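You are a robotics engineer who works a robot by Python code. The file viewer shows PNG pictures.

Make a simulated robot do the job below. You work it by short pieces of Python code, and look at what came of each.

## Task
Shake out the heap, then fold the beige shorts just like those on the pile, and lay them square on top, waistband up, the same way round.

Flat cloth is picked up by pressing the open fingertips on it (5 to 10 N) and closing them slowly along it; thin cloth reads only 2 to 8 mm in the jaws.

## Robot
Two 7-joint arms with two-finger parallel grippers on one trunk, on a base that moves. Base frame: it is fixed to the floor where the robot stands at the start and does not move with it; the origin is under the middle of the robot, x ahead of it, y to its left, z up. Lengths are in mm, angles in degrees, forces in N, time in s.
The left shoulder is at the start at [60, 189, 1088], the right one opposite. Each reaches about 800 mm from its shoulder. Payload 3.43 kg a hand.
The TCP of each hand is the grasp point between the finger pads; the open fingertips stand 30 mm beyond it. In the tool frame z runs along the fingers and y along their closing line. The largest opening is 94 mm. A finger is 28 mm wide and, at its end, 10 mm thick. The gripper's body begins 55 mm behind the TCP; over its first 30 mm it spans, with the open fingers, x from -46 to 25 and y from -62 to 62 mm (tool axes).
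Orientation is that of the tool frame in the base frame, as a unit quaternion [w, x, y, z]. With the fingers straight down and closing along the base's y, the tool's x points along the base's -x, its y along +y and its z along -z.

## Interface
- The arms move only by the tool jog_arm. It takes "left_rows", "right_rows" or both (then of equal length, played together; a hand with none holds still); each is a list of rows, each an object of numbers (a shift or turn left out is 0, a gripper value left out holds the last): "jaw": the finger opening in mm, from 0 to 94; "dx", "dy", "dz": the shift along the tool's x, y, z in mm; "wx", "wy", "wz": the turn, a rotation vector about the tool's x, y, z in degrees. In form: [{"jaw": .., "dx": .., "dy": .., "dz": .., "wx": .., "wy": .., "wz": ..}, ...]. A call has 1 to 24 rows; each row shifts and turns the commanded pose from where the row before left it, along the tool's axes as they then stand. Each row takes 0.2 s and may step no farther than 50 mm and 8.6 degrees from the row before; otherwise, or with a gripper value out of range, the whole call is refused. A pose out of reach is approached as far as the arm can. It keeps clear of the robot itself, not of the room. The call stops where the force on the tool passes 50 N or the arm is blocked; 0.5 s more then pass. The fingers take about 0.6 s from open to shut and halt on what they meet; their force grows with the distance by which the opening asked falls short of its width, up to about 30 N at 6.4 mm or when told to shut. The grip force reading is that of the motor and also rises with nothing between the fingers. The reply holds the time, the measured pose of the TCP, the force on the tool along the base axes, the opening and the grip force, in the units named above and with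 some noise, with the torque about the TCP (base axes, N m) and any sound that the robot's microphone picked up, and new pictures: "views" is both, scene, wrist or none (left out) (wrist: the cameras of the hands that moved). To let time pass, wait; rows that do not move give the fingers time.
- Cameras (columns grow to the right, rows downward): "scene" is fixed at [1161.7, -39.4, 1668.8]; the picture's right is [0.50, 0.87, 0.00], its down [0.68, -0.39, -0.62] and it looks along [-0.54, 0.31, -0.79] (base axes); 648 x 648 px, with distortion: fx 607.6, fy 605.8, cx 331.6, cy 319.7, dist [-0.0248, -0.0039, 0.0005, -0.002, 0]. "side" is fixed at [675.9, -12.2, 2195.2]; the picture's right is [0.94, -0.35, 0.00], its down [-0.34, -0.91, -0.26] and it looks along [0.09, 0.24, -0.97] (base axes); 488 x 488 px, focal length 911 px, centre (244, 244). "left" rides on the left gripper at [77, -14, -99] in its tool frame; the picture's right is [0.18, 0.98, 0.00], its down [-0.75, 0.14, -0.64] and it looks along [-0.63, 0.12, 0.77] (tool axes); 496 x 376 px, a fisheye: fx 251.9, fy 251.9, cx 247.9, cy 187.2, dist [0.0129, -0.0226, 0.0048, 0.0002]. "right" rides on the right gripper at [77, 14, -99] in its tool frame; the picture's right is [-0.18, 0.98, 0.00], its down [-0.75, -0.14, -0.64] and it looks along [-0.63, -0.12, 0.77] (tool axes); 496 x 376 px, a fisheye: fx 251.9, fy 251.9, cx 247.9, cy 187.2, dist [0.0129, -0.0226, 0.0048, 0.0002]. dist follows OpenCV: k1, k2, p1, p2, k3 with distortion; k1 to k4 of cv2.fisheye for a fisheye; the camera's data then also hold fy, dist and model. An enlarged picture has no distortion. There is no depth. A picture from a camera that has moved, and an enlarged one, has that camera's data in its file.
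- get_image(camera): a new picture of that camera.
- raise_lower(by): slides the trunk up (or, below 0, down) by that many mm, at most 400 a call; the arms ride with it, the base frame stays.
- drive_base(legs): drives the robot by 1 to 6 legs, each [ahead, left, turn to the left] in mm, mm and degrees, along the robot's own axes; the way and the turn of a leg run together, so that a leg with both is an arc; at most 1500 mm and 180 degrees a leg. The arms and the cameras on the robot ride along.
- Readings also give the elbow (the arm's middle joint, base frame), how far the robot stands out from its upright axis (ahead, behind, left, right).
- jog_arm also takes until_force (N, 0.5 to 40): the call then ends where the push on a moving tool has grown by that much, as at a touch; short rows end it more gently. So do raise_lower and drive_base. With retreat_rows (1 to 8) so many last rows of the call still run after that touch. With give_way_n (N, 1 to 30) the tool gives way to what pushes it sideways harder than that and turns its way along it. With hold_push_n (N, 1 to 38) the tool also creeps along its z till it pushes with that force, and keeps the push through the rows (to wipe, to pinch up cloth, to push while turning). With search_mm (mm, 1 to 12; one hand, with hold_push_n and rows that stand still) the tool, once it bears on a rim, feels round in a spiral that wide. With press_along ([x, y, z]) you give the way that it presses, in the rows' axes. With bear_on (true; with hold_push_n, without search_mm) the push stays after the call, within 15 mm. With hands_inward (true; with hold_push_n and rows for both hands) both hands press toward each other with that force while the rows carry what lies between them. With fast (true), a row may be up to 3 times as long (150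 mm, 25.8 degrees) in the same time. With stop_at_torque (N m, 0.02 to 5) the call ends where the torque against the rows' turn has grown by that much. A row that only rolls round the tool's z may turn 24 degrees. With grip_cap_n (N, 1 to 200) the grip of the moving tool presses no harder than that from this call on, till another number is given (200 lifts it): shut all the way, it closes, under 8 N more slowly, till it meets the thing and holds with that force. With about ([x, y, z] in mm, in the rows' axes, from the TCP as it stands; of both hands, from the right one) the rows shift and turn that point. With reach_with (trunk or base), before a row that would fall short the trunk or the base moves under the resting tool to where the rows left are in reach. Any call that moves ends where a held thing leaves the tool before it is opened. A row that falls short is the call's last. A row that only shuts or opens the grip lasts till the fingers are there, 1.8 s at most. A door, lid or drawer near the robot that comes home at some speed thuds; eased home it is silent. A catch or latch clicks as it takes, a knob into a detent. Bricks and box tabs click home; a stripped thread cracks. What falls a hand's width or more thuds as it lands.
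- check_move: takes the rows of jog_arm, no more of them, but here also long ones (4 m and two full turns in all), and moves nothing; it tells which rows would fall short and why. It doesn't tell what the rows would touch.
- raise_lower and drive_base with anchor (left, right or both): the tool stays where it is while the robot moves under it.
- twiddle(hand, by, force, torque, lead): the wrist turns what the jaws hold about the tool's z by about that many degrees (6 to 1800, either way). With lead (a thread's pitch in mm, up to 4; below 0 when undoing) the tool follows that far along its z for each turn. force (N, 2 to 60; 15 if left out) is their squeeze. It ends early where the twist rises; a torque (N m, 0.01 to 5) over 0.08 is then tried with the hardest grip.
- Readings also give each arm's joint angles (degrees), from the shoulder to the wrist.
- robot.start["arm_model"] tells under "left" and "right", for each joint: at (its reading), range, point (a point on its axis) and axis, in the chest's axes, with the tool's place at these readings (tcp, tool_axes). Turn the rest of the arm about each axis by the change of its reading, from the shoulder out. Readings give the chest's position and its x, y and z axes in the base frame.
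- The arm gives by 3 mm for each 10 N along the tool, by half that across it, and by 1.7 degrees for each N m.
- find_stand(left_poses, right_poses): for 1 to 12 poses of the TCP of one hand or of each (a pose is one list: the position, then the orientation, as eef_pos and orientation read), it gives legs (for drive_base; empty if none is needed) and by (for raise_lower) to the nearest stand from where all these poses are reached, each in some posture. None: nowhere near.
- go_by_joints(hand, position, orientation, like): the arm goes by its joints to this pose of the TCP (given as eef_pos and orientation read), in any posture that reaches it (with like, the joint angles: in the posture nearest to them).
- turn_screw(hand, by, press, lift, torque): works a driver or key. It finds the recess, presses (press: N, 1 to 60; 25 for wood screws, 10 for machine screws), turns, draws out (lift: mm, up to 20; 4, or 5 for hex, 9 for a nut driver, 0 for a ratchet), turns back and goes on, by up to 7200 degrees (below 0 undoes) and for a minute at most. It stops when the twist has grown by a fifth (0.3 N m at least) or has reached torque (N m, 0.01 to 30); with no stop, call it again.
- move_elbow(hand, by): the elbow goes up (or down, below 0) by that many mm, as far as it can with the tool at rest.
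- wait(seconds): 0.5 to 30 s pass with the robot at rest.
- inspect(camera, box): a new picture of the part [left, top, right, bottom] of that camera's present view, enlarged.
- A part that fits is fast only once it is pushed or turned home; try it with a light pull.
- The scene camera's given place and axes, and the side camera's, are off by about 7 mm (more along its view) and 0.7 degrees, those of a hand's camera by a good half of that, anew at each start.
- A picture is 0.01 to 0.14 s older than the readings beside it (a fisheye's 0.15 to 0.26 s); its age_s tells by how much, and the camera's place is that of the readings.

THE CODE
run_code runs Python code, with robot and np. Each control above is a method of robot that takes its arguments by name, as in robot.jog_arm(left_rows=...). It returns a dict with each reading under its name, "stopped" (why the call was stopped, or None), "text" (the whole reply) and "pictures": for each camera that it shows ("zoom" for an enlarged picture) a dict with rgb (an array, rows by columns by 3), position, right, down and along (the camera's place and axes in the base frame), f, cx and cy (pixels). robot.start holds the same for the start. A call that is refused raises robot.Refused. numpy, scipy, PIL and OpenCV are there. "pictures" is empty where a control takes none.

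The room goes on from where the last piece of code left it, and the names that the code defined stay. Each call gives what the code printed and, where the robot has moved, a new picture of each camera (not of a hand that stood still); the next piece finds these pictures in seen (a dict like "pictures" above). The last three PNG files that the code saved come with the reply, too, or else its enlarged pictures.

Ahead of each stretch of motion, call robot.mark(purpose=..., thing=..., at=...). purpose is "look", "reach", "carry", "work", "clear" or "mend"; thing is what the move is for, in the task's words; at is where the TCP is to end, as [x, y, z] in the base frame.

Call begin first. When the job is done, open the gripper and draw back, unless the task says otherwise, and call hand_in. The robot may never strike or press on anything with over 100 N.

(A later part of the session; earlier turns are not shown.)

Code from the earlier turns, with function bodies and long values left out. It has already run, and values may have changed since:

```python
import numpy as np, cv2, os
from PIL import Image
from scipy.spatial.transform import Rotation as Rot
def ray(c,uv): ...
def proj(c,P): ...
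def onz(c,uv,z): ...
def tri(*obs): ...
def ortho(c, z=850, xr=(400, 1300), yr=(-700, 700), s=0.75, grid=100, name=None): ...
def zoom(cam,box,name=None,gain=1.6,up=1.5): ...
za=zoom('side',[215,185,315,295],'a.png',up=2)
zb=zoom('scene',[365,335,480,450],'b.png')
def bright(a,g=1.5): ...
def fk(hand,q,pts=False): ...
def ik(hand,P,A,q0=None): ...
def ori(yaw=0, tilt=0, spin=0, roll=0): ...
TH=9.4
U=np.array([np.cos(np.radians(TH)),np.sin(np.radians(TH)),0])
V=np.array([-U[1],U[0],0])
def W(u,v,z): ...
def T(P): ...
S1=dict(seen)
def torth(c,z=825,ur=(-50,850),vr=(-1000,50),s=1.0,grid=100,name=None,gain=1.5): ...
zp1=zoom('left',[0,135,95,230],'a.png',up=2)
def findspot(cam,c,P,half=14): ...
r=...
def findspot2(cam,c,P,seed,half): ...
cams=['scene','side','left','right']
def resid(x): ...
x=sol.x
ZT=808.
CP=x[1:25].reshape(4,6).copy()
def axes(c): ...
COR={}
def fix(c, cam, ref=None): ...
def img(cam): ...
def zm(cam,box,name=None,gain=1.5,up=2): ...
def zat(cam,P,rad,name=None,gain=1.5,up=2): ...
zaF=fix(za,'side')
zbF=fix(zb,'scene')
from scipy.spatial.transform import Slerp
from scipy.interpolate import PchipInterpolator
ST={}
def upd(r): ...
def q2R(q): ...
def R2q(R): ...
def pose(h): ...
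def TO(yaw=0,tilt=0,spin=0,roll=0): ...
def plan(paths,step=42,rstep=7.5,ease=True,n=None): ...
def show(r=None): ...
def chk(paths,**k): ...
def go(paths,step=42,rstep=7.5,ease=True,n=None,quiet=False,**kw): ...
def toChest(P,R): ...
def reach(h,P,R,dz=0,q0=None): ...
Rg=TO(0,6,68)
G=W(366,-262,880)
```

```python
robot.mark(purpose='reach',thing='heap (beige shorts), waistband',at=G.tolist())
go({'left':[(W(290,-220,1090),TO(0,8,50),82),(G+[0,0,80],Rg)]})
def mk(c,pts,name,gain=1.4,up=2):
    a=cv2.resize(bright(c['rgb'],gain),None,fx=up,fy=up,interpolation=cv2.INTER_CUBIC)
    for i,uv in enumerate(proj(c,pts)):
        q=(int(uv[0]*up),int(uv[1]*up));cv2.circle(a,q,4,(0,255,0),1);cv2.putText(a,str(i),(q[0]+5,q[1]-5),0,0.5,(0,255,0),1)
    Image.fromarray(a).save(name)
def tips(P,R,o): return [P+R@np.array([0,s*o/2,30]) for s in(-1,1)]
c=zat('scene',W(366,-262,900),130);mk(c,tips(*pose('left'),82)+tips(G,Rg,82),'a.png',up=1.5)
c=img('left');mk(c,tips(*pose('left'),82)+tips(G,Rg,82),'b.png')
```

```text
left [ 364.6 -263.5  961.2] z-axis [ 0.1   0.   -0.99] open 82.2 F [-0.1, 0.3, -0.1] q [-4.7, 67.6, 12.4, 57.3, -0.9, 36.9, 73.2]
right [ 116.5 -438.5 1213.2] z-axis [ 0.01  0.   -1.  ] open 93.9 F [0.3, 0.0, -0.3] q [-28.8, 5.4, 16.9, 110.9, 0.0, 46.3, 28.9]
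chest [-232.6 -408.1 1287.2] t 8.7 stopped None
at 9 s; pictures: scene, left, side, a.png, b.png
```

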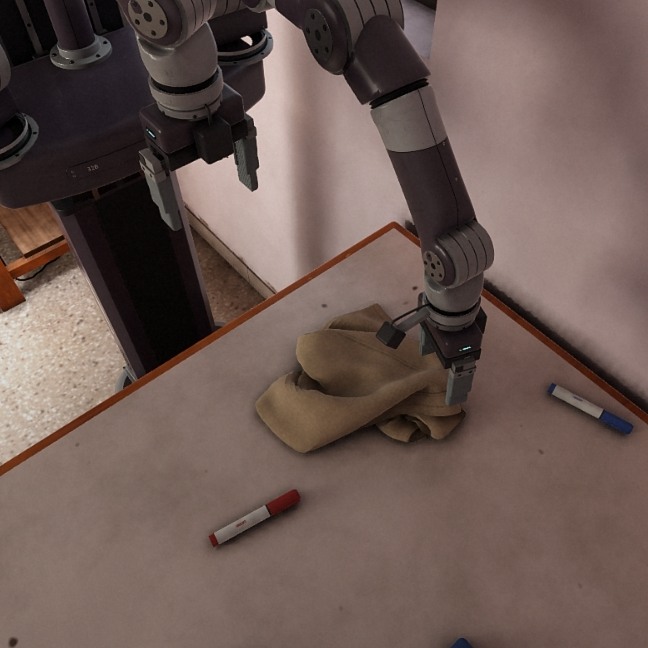

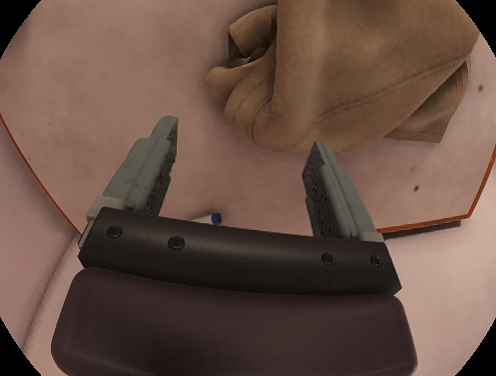

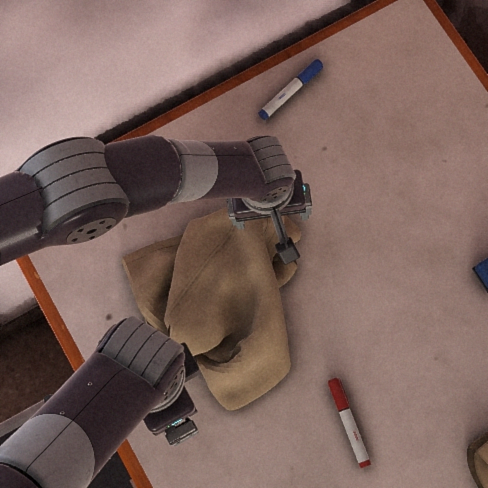

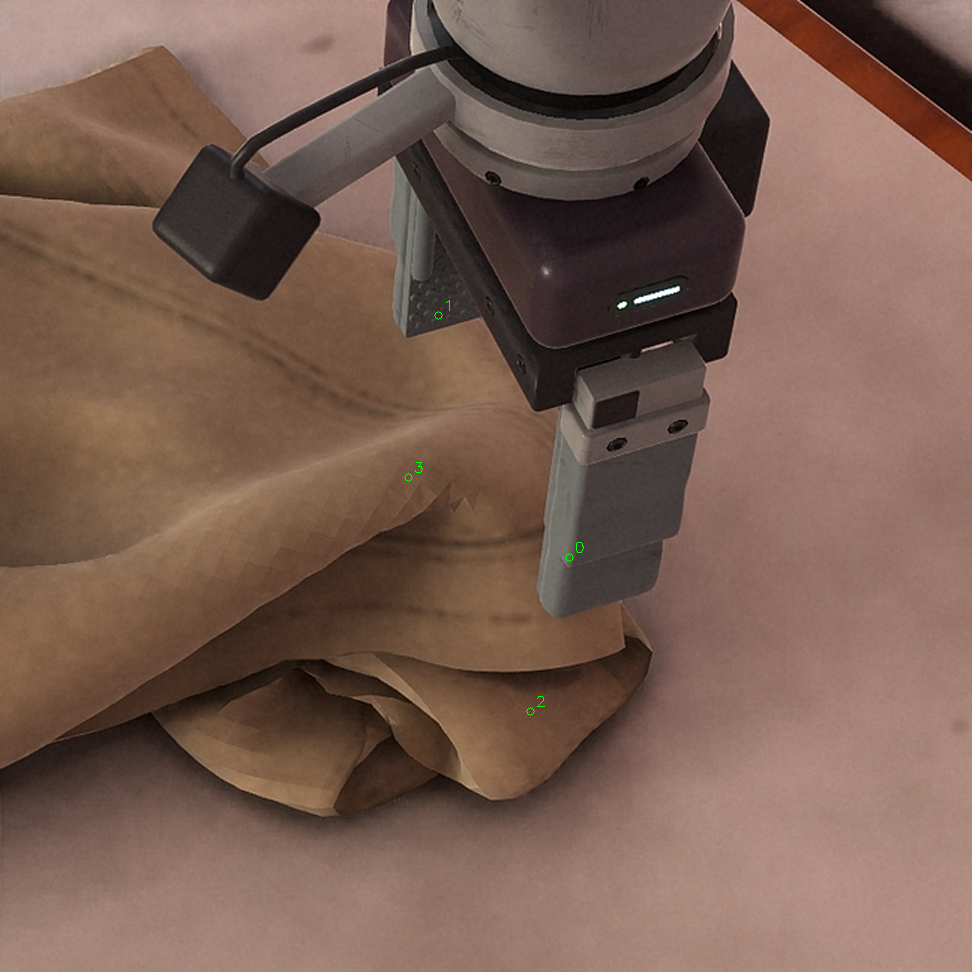

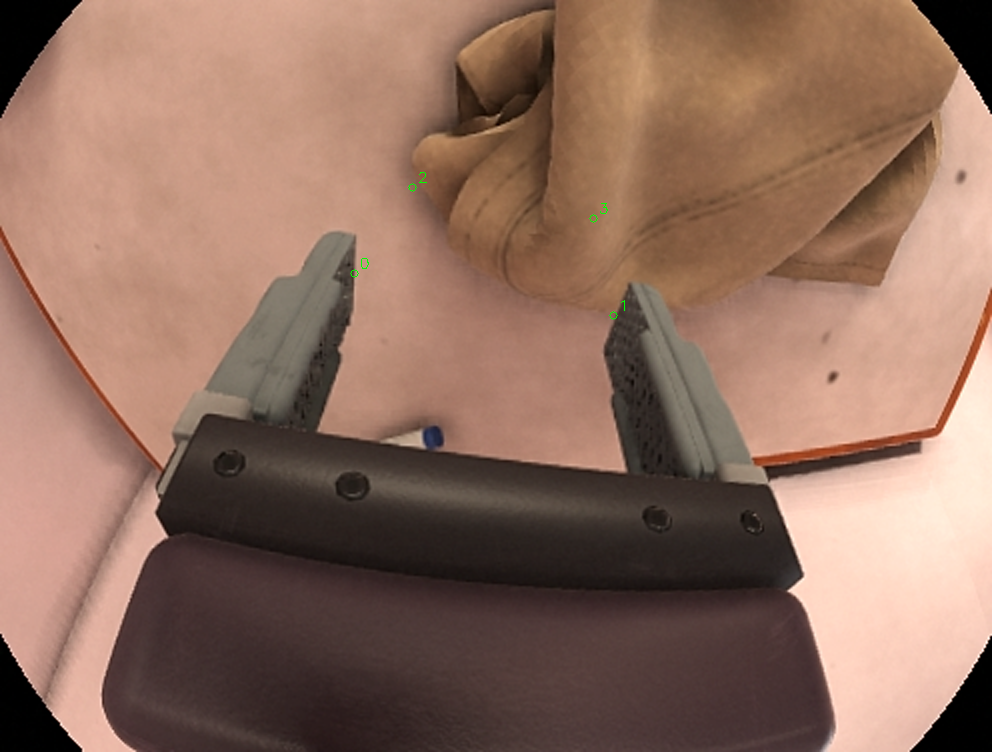

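```python
G=W(352,-258,877)
robot.mark(purpose='reach',thing='heap (beige shorts), waistband',at=G.tolist())
go({'left':[(G+[0,0,35],Rg),(G,Rg)]},step=30,quiet=True)
r=upd(robot.jog_arm(left_rows=[{'jaw':j} for j in (60,40,20,0)]+[{}]));show();print(ST['left_gripper_force'])
c=zat('scene',W(352,-262,880),150,'a.png',up=1.5)
```

```text
left [ 352.7 -257.7  877.5] z-axis [ 0.1  -0.   -0.99] open 7.8 F [-0.4, -0.2, 0.5] q [-4.1, 79.3, 12.9, 50.2, -0.7, 31.5, 73.0]
right [ 116.5 -438.6 1213.2] z-axis [ 0.01  0.   -1.  ] open 93.9 F [0.2, 0.0, -0.2] q [-28.8, 5.5, 16.9, 110.9, 0.0, 46.3, 28.9]
chest [-232.8 -408.2 1287.2] t 12.2 stopped None
30.1
at 12 s; pictures: scene, left, side, a.png
```

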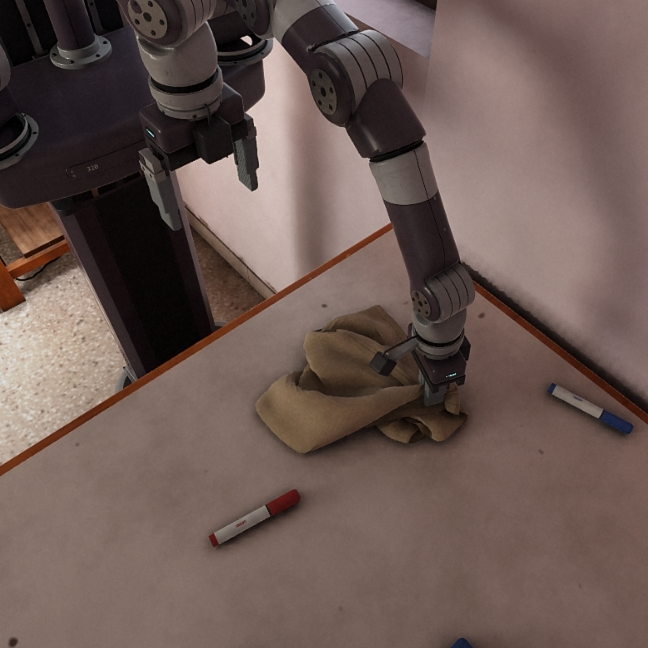

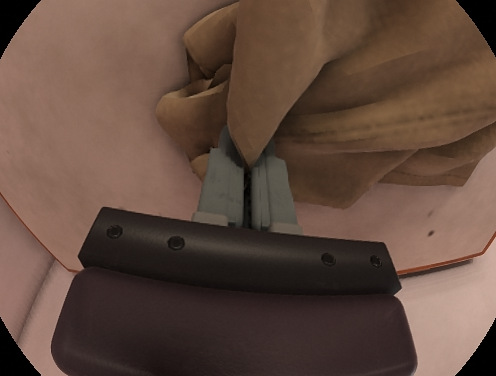

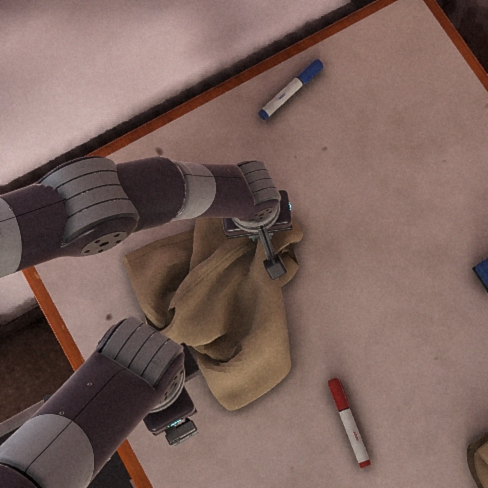

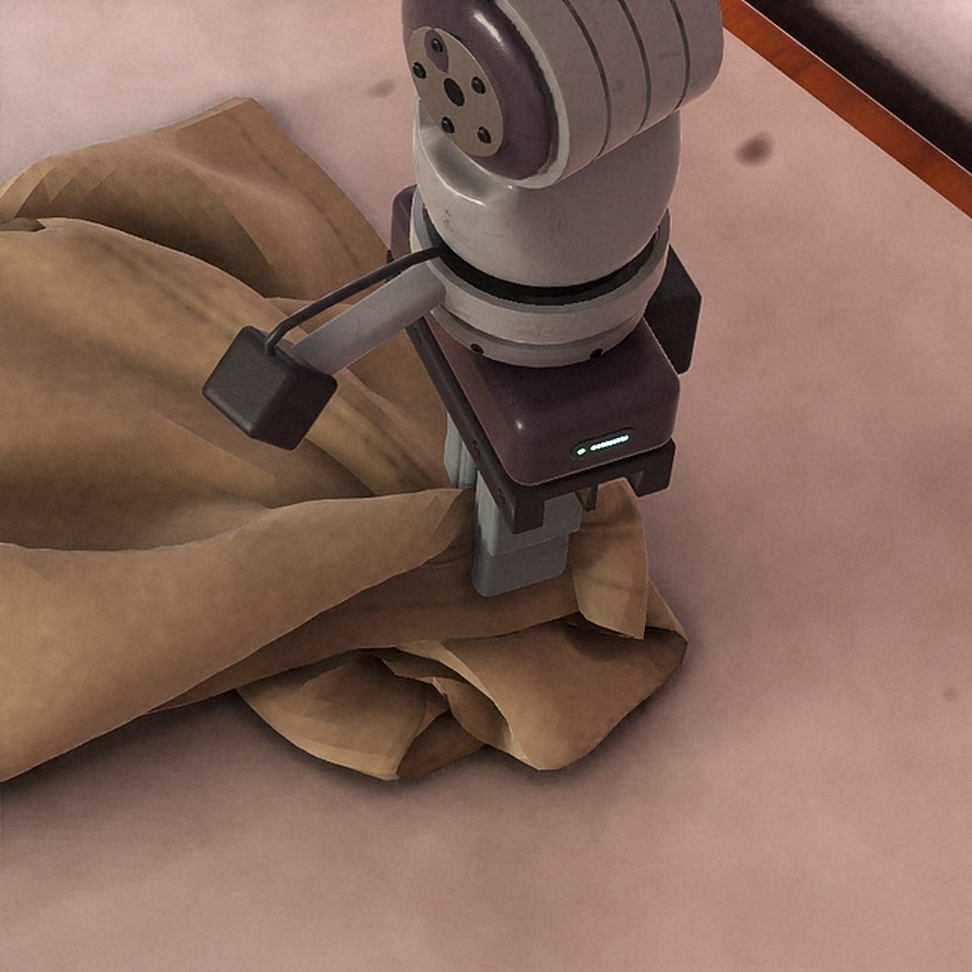

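```python
H1=W(285,-265,1350)
robot.mark(purpose='work',thing='heap (beige shorts): lift and shake out',at=H1.tolist())
r=upd(robot.raise_lower(by=128));print(r['stopped'])
pl={'left':[(W(300,-265,1180),TO(0,10,80)),(H1,TO(0,15,90))],'right':[(W(90,-520,1310),TO(15,20)),(W(90,-580,1260),TO(40,45))]}
r=robot.check_move(**{h+'_rows':v for h,v in plan(pl)[0].items()});print(r['text'])
if 'every row is in reach' in r['text']: go(pl)
```

```text
None
right hand would fall short: row 7 (row 7: joint 2 at its end (1 is at the shoulder); short by 13.0 mm and 6.0 degrees; another posture of the arm reaches the last pose; with reach_with the robot looks for a place from which the rows are in reach)
at 15 s; pictures: scene, right, left, side
```

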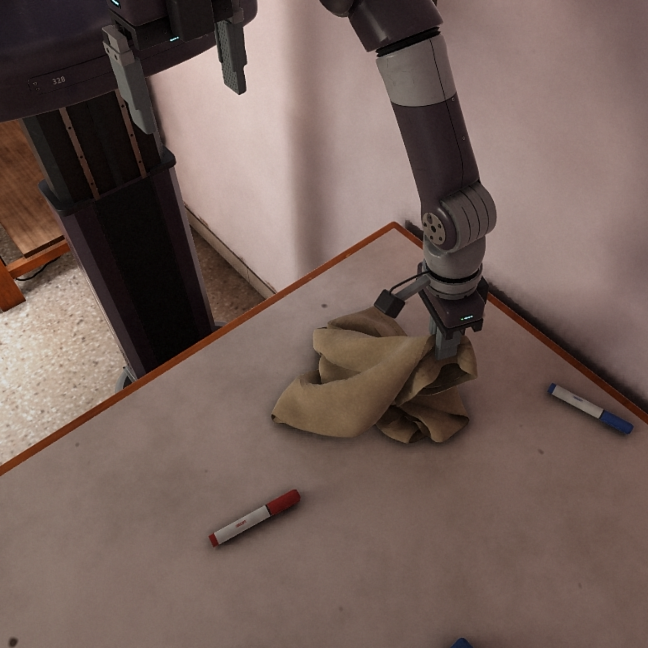

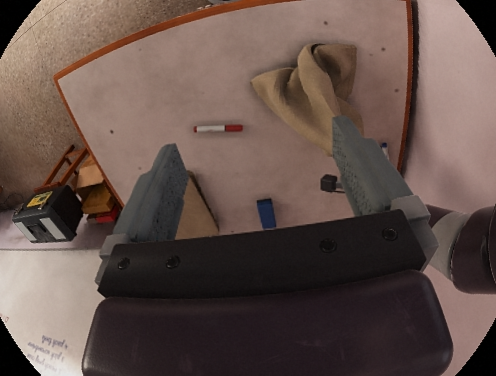

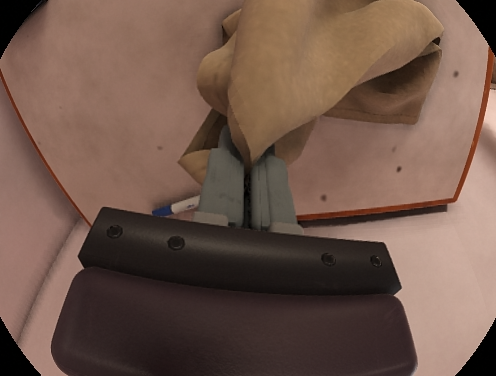

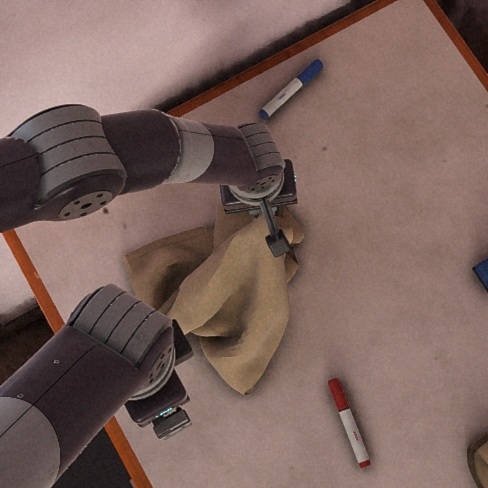

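```python
zp2=zm('right',[160,160,240,240],'b.png',up=1.5)
pl={'left':[(W(300,-265,1180),TO(0,10,80)),(H1,TO(0,15,90))],'right':[(W(140,-520,1310),TO(15,18)),(W(175,-570,1270),TO(40,38))]}
r=robot.check_move(**{h+'_rows':v for h,v in plan(pl)[0].items()});print(r['text'])
if 'every row is in reach' in r['text']: go(pl)
c=zat('scene',W(285,-265,1150),280,'a.png',up=1.5)
```

```text
every row is in reach
left [ 282.2 -265.2 1351.6] z-axis [ 0.26 -0.   -0.96] open 7.8 F [-0.1, -0.2, -2.5] q [-6.2, 23.7, 3.0, 100.3, -2.4, 37.8, 98.0]
right [ 174.7 -571.1 1269.8] z-axis [ 0.47  0.39 -0.79] open 93.9 F [1.4, -1.0, 0.1] q [12.0, -15.6, 61.5, 104.9, 83.2, 29.1, -127.6]
chest [-232.9 -408.7 1413. ] t 18.0 stopped None
at 19 s; pictures: scene, right, left, side, b.png, a.png
```

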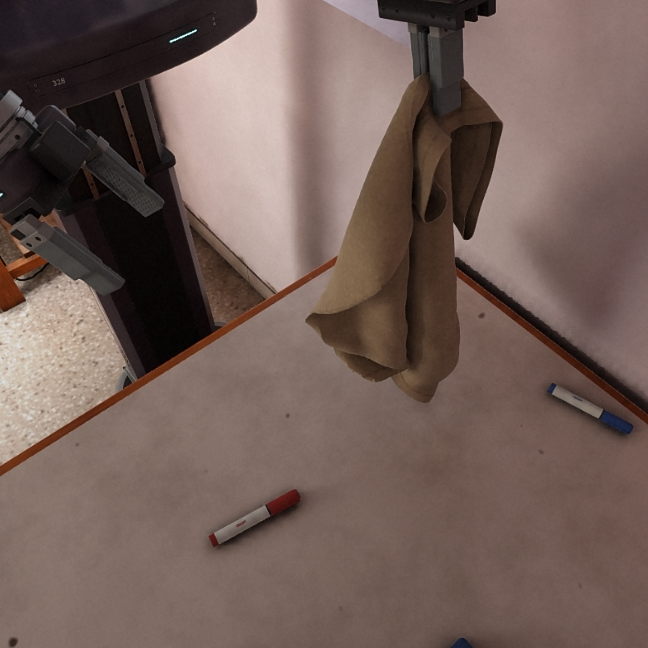

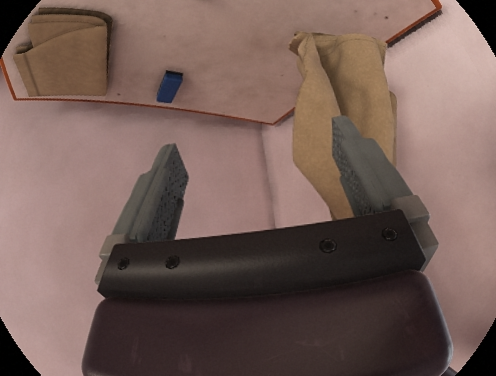

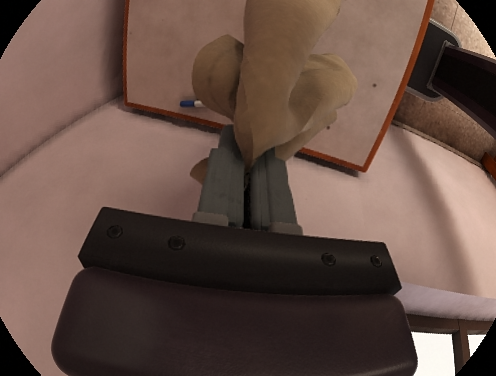

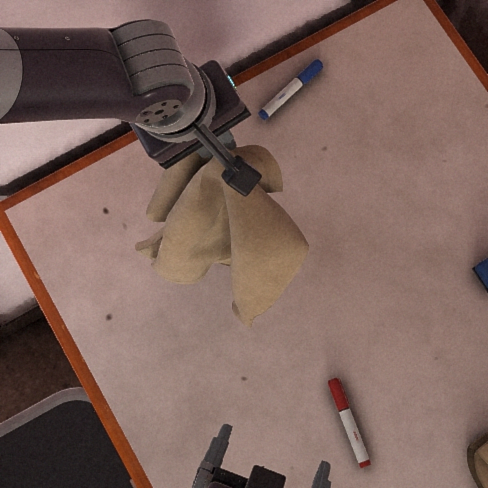

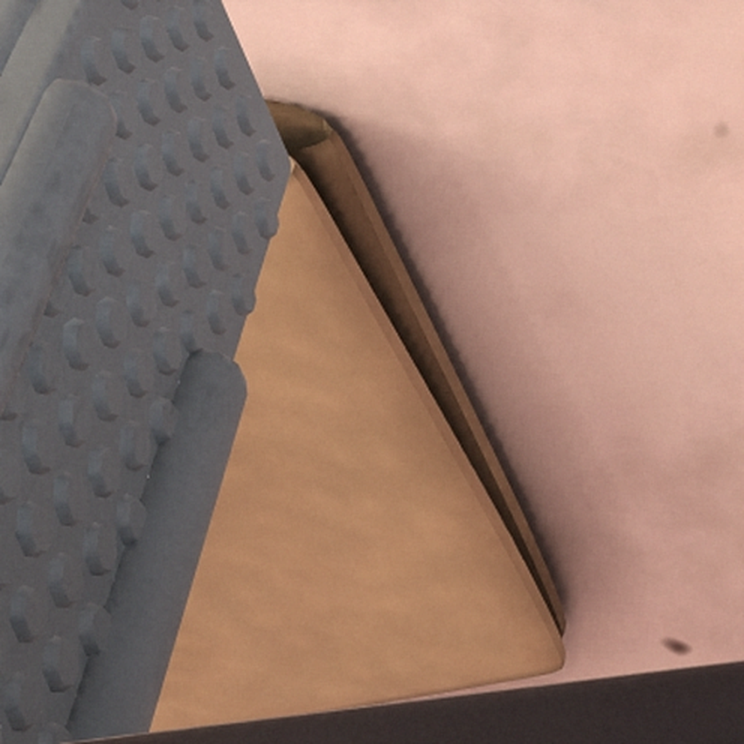

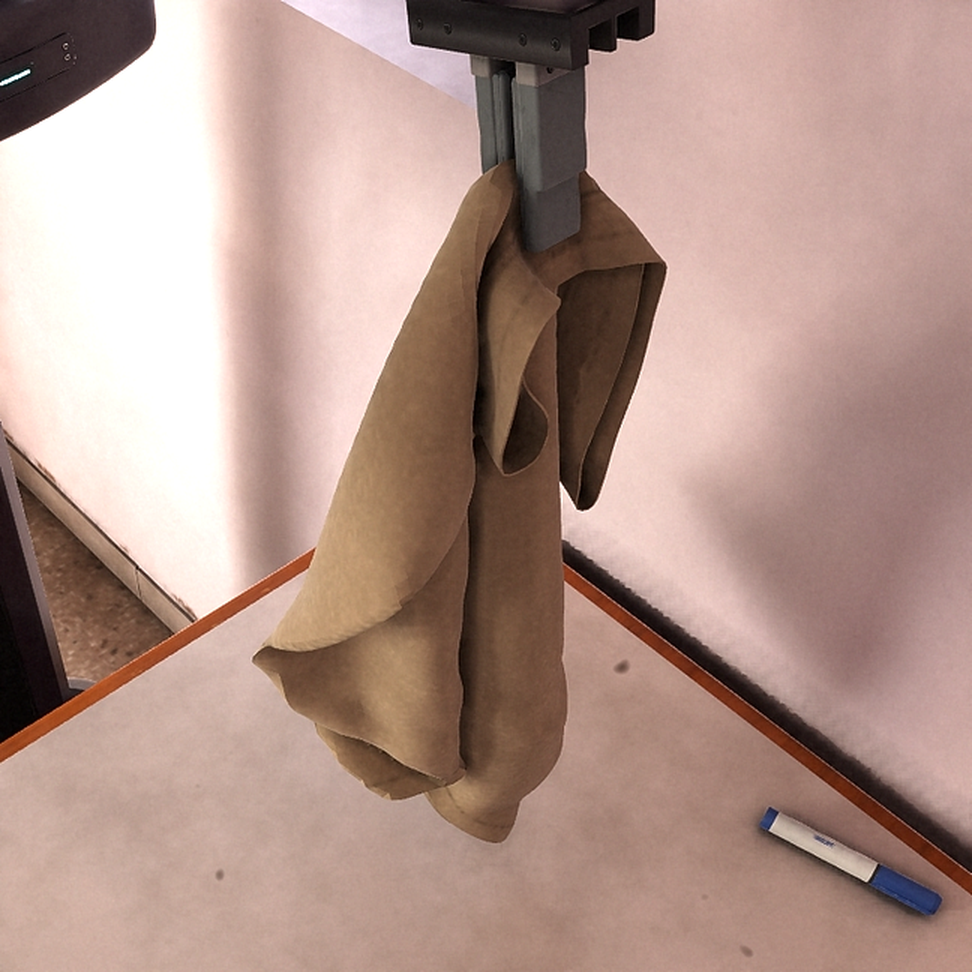

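```python
zp3=zm('right',[5,0,125,110],'b.png',up=2,gain=1.4)
zs=zm('scene',[385,60,525,250],'a.png',up=1.6,gain=2.2)
zr=zm('right',[270,15,420,225],'c.png',up=2,gain=1.4)
```

```text
at 22 s; pictures: b.png, a.png, c.png
```

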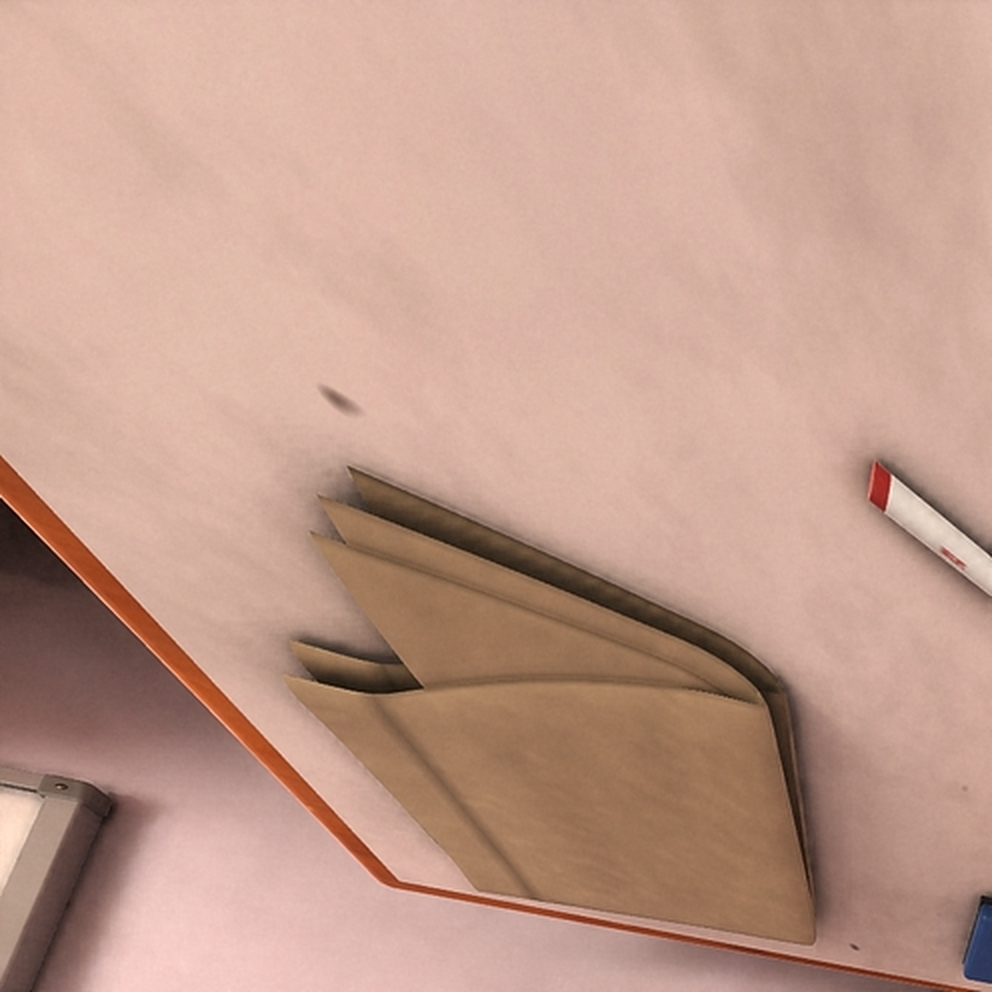

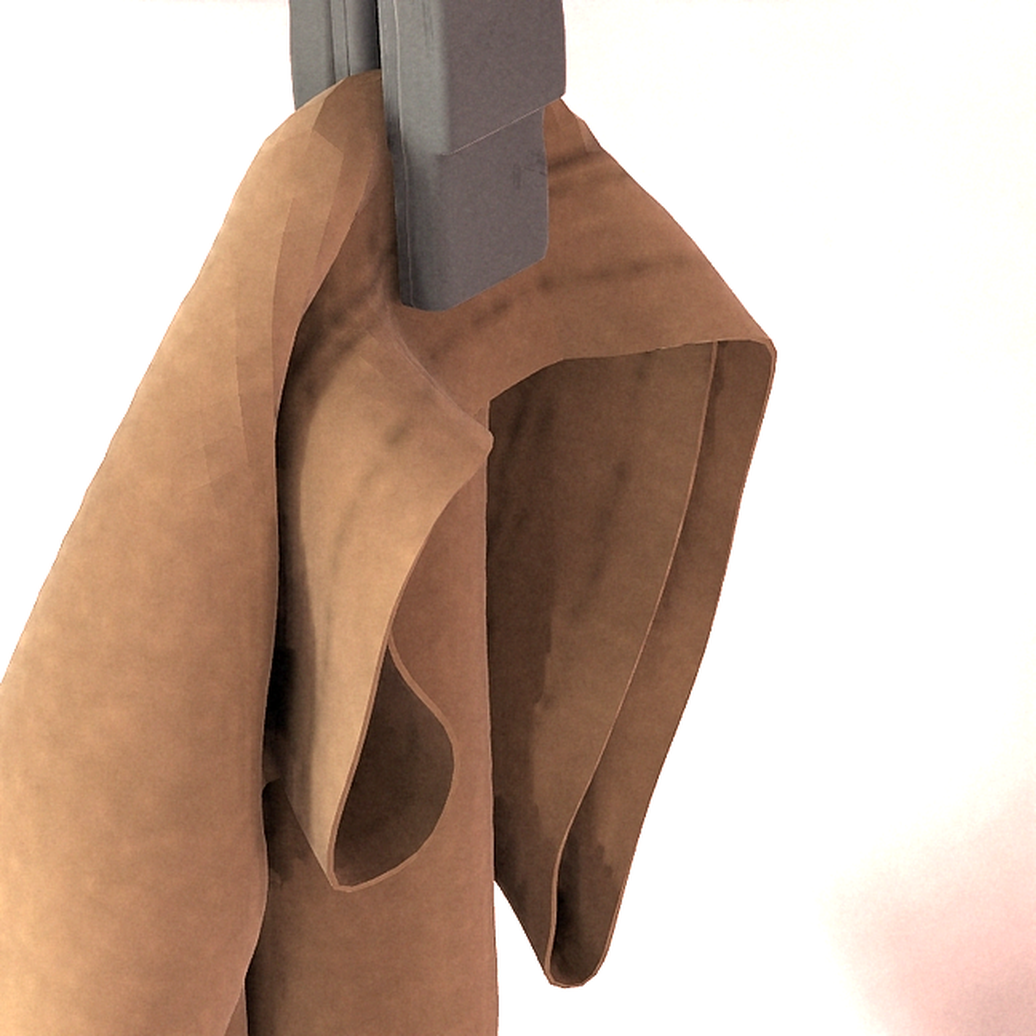

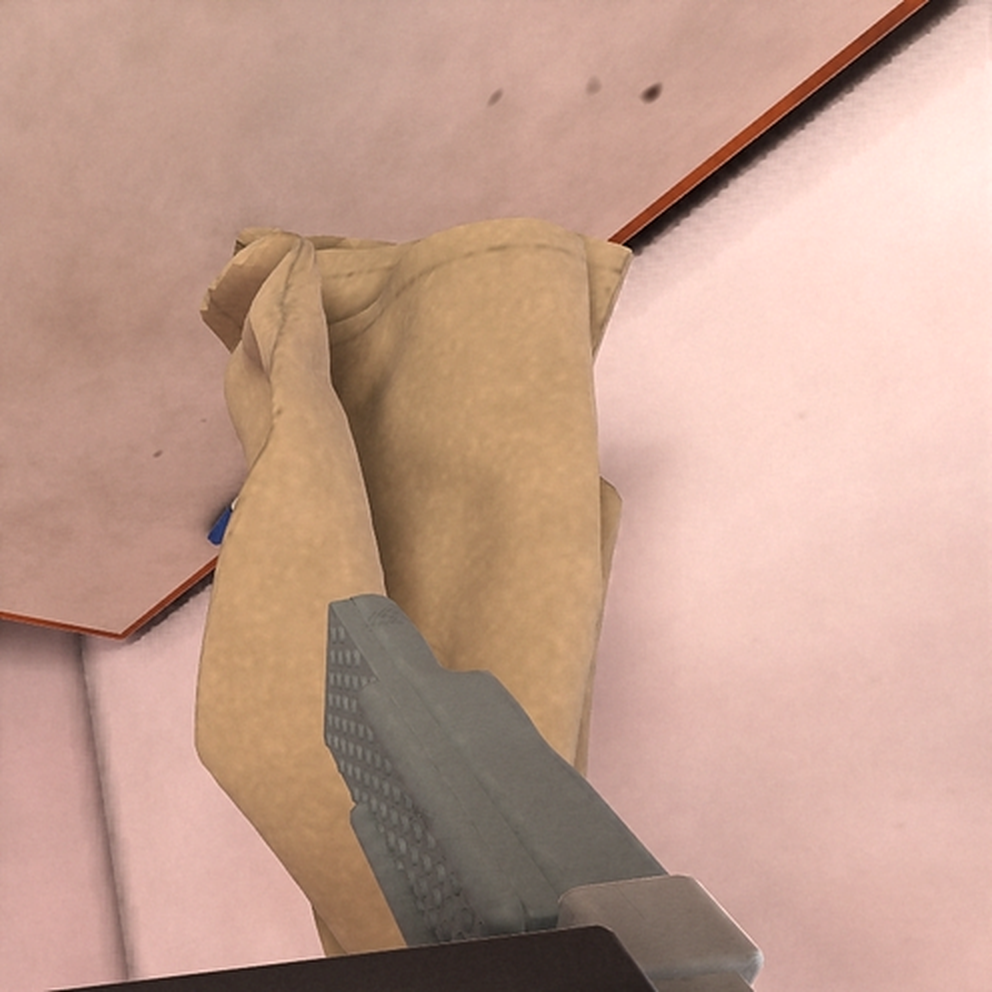

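```python
zs=zm('scene',[385,60,525,250],'a.png',up=1.6,gain=1.8)
zd=zm('side',[120,120,330,330],'b.png',up=2,gain=1.4)
zl=zm('left',[170,0,370,200],'c.png',up=2,gain=1.5)
def epi(c1,uv,c2,zs_):
    return [(z,T(onz(c1,uv,z)).round(),(proj(c2,onz(c1,uv,z))[0]*2).round()) for z in zs_]
for n,uv in [('Lcorner',(572,985)),('Lshoulder',(775,350)),('Rcorner',(340,888)),('Rshoulder',(492,440))]:
    print(n)
    for z in range(1320,1100,-30):
        P=onz(zs,np.array(uv)/1.6,z);print('  ',T(P).round(),'right',(proj(zr,P)[0]*2).round(),'side',(proj(zd,P)[0]*2).round(),'left',(proj(zl,P)[0]*2).round())
```

```text
Lcorner
   [ 431. -377. 1320.] right [ 119. 1062.] side [1264.  244.] left [-719. -523.]
   [ 414. -351. 1290.] right [170. 998.] side [1119.  228.] left [-280.  -54.]
   [ 397. -325. 1260.] right [219. 935.] side [983. 213.] left [-36. 206.]
   [ 380. -299. 1230.] right [267. 874.] side [855. 199.] left [119. 373.]
   [ 363. -273. 1200.] right [314. 815.] side [736. 186.] left [227. 488.]
   [ 347. -246. 1170.] right [359. 757.] side [623. 173.] left [306. 572.]
   [ 330. -220. 1140.] right [403. 702.] side [517. 161.] left [366. 637.]
   [ 313. -194. 1110.] right [445. 647.] side [418. 150.] left [414. 688.]
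Lshoulder
   [ 348. -235. 1320.] right [ 427. 1027.] side [ 611. -107.] left [ 52. 835.]
   [ 324. -196. 1290.] right [498. 961.] side [ 436. -140.] left [212. 935.]
   [ 299. -158. 1260.] right [568. 897.] side [ 273. -171.] left [ 318. 1002.]
   [ 275. -119. 1230.] right [635. 835.] side [ 121. -200.] left [ 394. 1049.]
   [ 251.  -80. 1200.] right [700. 775.] side [ -21. -227.] left [ 450. 1084.]
   [ 227.  -42. 1170.] right [763. 717.] side [-155. -252.] left [ 494. 1111.]
   [ 203.   -3. 1140.] right [824. 660.] side [-280. -276.] left [ 529. 1133.]
   [ 179.   36. 1110.] right [883. 605.] side [-399. -299.] left [ 558. 1151.]
Rcorner
   [ 395. -389. 1320.] right [ 145. 1063.] side [1152.  366.] left [-463. -678.]
   [ 375. -364. 1290.] right [202. 992.] side [999. 356.] left [ -46. -129.]
   [ 355. -339. 1260.] right [259. 922.] side [856. 347.] left [177. 165.]
   [ 335. -314. 1230.] right [315. 854.] side [723. 338.] left [315. 347.]
   [ 315. -288. 1200.] right [370. 786.] side [597. 330.] left [410. 472.]
   [ 295. -263. 1170.] right [424. 720.] side [479. 322.] left [478. 562.]
   [ 275. -238. 1140.] right [477. 655.] side [368. 315.] left [530. 631.]
   [ 255. -213. 1110.] right [529. 591.] side [263. 308.] left [571. 685.]
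Rshoulder
   [ 334. -292. 1320.] right [ 382. 1036.] side [684. 130.] left [123. 558.]
   [ 308. -258. 1290.] right [458. 963.] side [510. 108.] left [307. 725.]
   [ 283. -224. 1260.] right [533. 891.] side [348.  88.] left [422. 829.]
   [ 258. -191. 1230.] right [606. 821.] side [196.  69.] left [501. 901.]
   [ 232. -157. 1200.] right [679. 752.] side [54. 51.] left [558. 953.]
   [ 207. -123. 1170.] right [750. 684.] side [-80.  34.] left [602. 993.]
   [ 182.  -90. 1140.] right [819. 617.] side [-206.   18.] left [ 636. 1024.]
   [ 156.  -56. 1110.] right [888. 552.] side [-324.    3.] left [ 664. 1049.]
at 22 s; pictures: a.png, b.png, c.png
```

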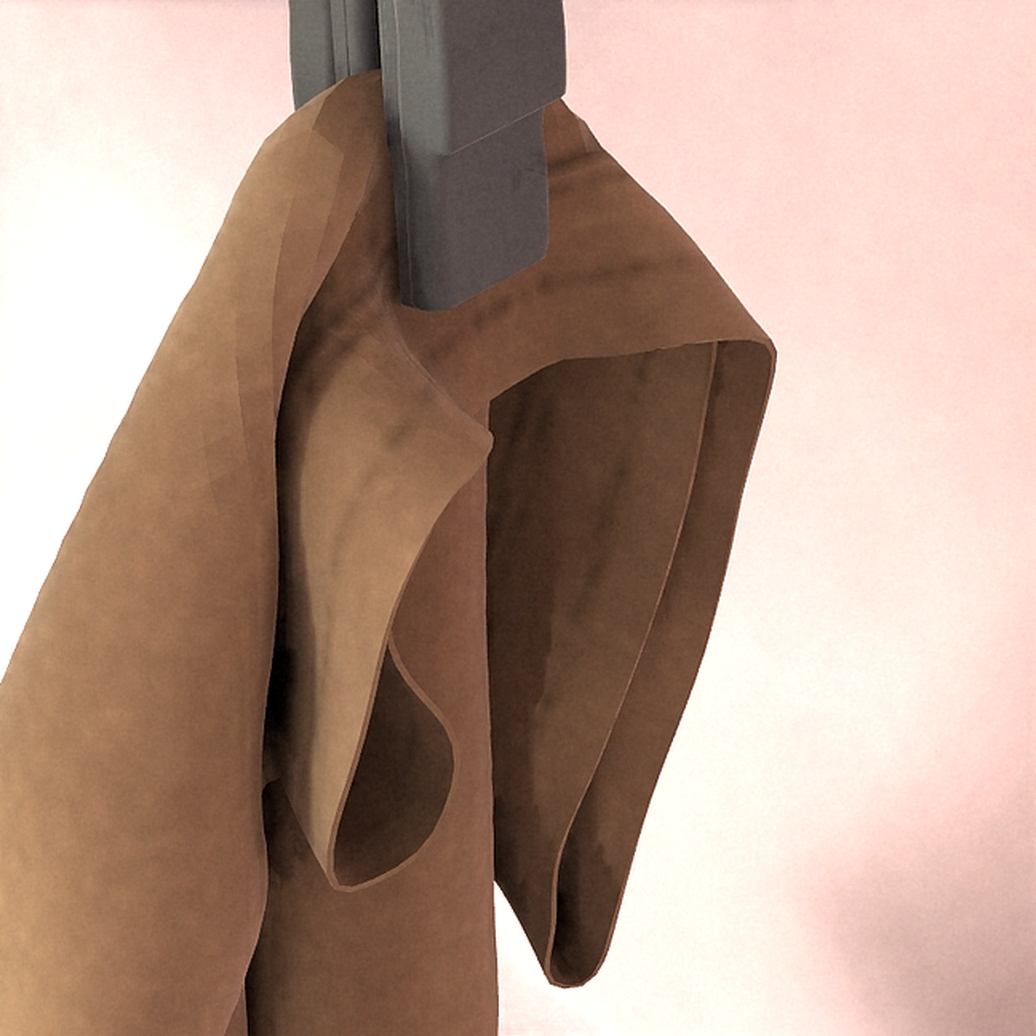

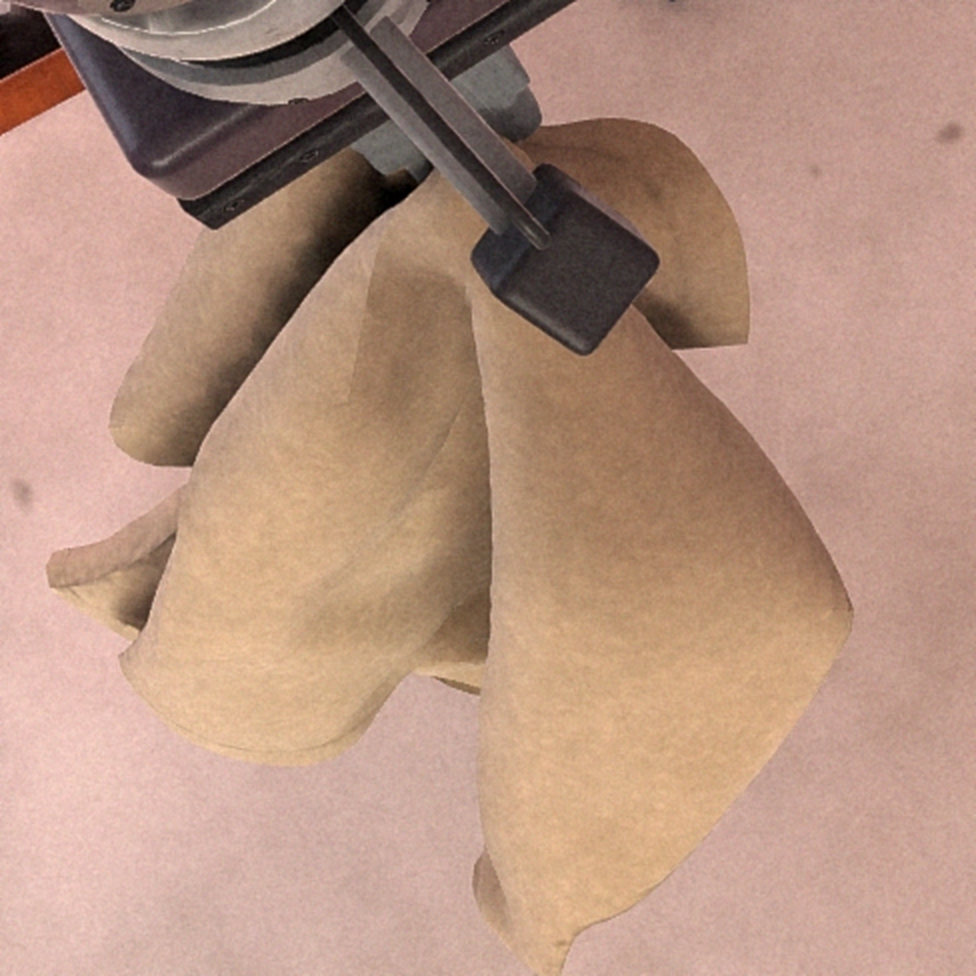

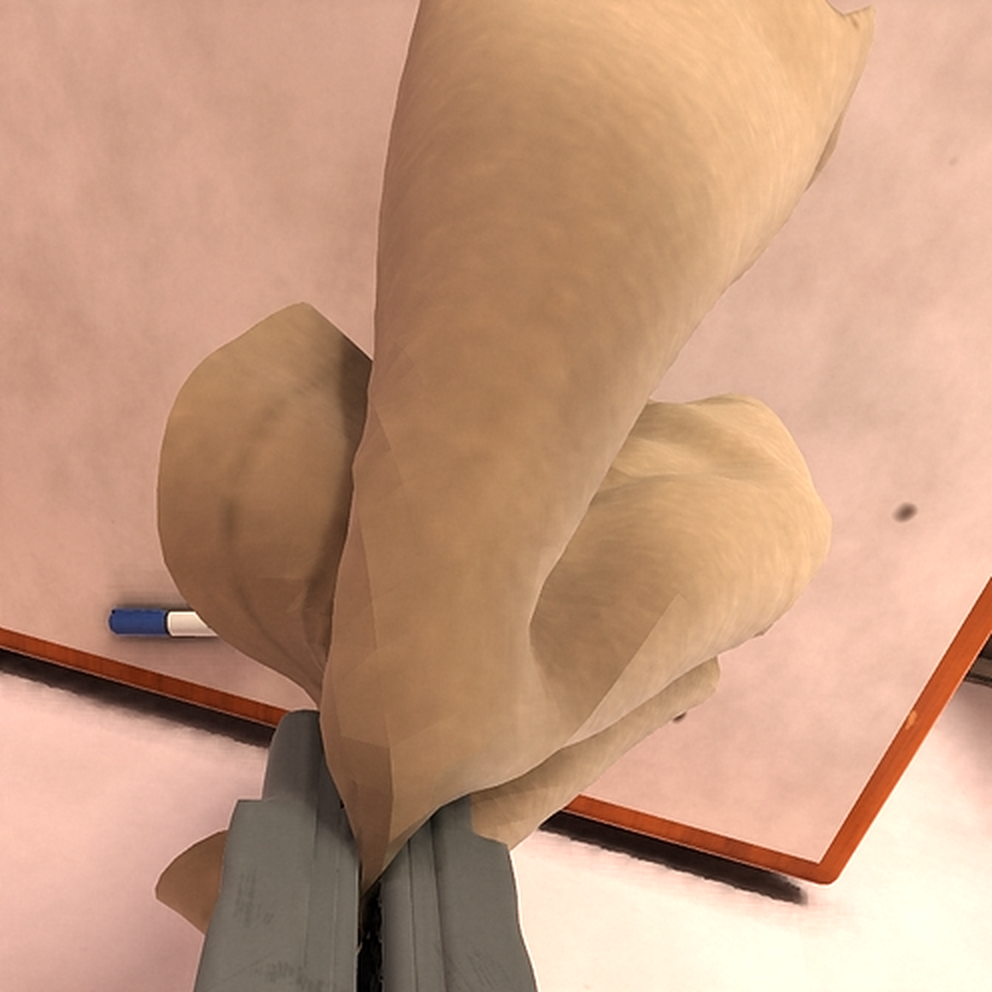

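```python
zp1F=fix(zp1,'left',S1['left'])
PILE={}
for n,a,b in [('wb near top',(196,464),(285,675)),('wb near 2nd',(221,430),(293,640)),('wb far',(408,685),(476,889)),('fold far',(816,709),(814,942)),('fold near',(597,373),(762,700)),('hem1',(192,318),(309,531)),('hem2',(196,285),(317,493)),('hem3',(243,258),(347,464)),('fold near low',(642,356),(782,690)),('table corner',(372,700),(388,886)),('spot',(230,208),(339,400))]:
    P,e=tri((zp1F,np.array(a)/2),(zp3,np.array(b)/2));PILE[n]=P;print(n,T(P).round(),e)
torth(zp3,z=850,ur=(350,850),vr=(-1030,-550),s=1.8,grid=50,name='c.png');
```

```text
wb near top [ 584. -958.  834.] [3.5 3.5]
wb near 2nd [ 569. -950.  819.] [3.6 3.6]
wb far [ 771. -941.  840.] [5.5 5.5]
fold far [ 744. -675.  839.] [4.8 4.8]
fold near [ 471. -699.  834.] [3.6 3.6]
hem1 [ 479. -901.  829.] [3.9 3.9]
hem2 [ 458. -889.  826.] [3.6 3.6]
hem3 [ 449. -877.  809.] [3.6 3.6]
fold near low [ 470. -688.  817.] [4.7 4.7]
table corner [  840. -1026.   809.] [6.8 6.8]
spot [ 419. -867.  808.] [3.8 3.8]
at 22 s; pictures: c.png
```

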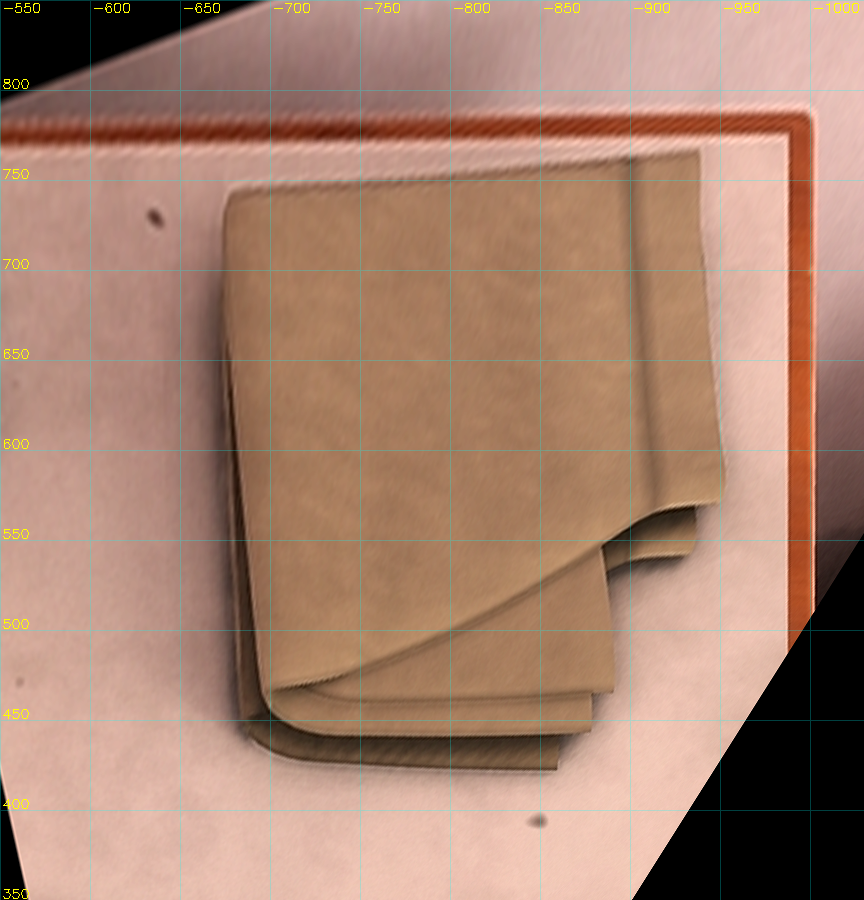

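```python
H2=W(325,-270,1355)
robot.mark(purpose='work',thing='beige shorts: turn the waistband end to the right hand',at=H2.tolist())
pl={'left':[((H1+H2)/2,TO(0,15,5)),(H2,TO(0,15,-80))]}
r=robot.check_move(**{h+'_rows':v for h,v in plan(pl,rstep=8.2)[0].items()});print(r['text'])
if 'every row is in reach' in r['text']: go(pl,rstep=8.2)
```

```text
every row is in reach
left [ 325.  -269.8 1353.8] z-axis [ 0.26  0.   -0.97] open 7.4 F [0.0, 0.0, -2.2] q [-6.4, 30.9, 2.2, 88.1, -2.7, 43.9, -71.3]
right [ 174.9 -571.  1269.7] z-axis [ 0.47  0.39 -0.79] open 93.9 F [1.4, -0.7, 0.1] q [12.0, -15.7, 61.5, 104.9, 83.2, 29.1, -127.6]
chest [-232.5 -408.6 1413. ] t 27.1 stopped None
at 27 s; pictures: scene, left, side
```

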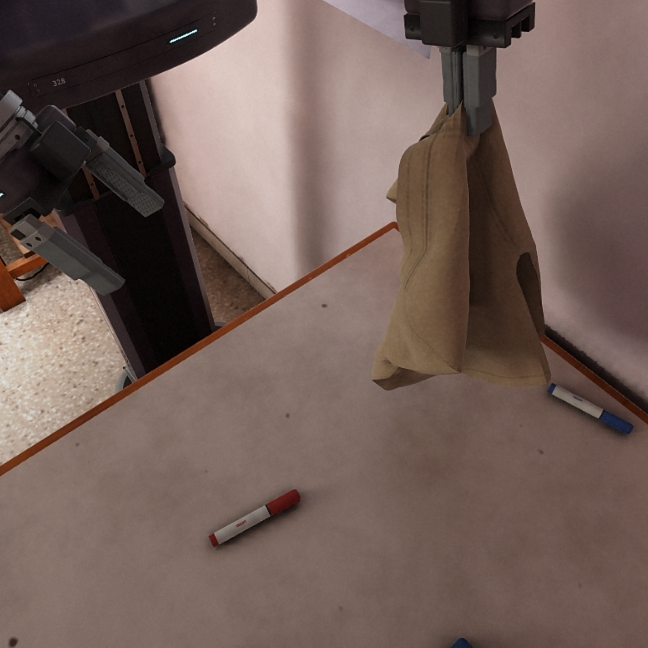

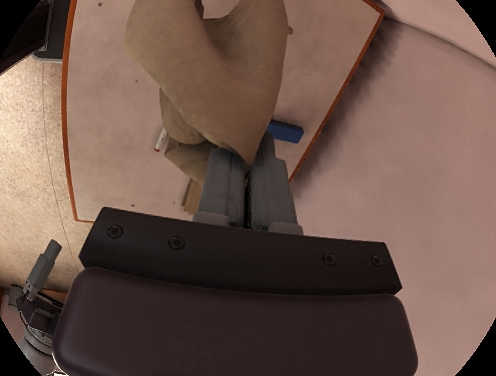

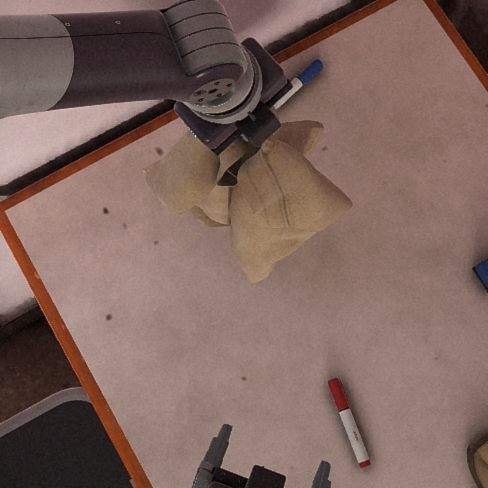

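```python
zs=zat('scene',W(310,-310,1190),200,'a.png',up=1.6,gain=1.7)
zd=zat('side',W(310,-300,1200),160,'b.png',up=2,gain=1.4)
zr=zat('right',W(310,-310,1130),190,'c.png',up=2,gain=1.4)
```

```text
at 34 s; pictures: a.png, b.png, c.png
```

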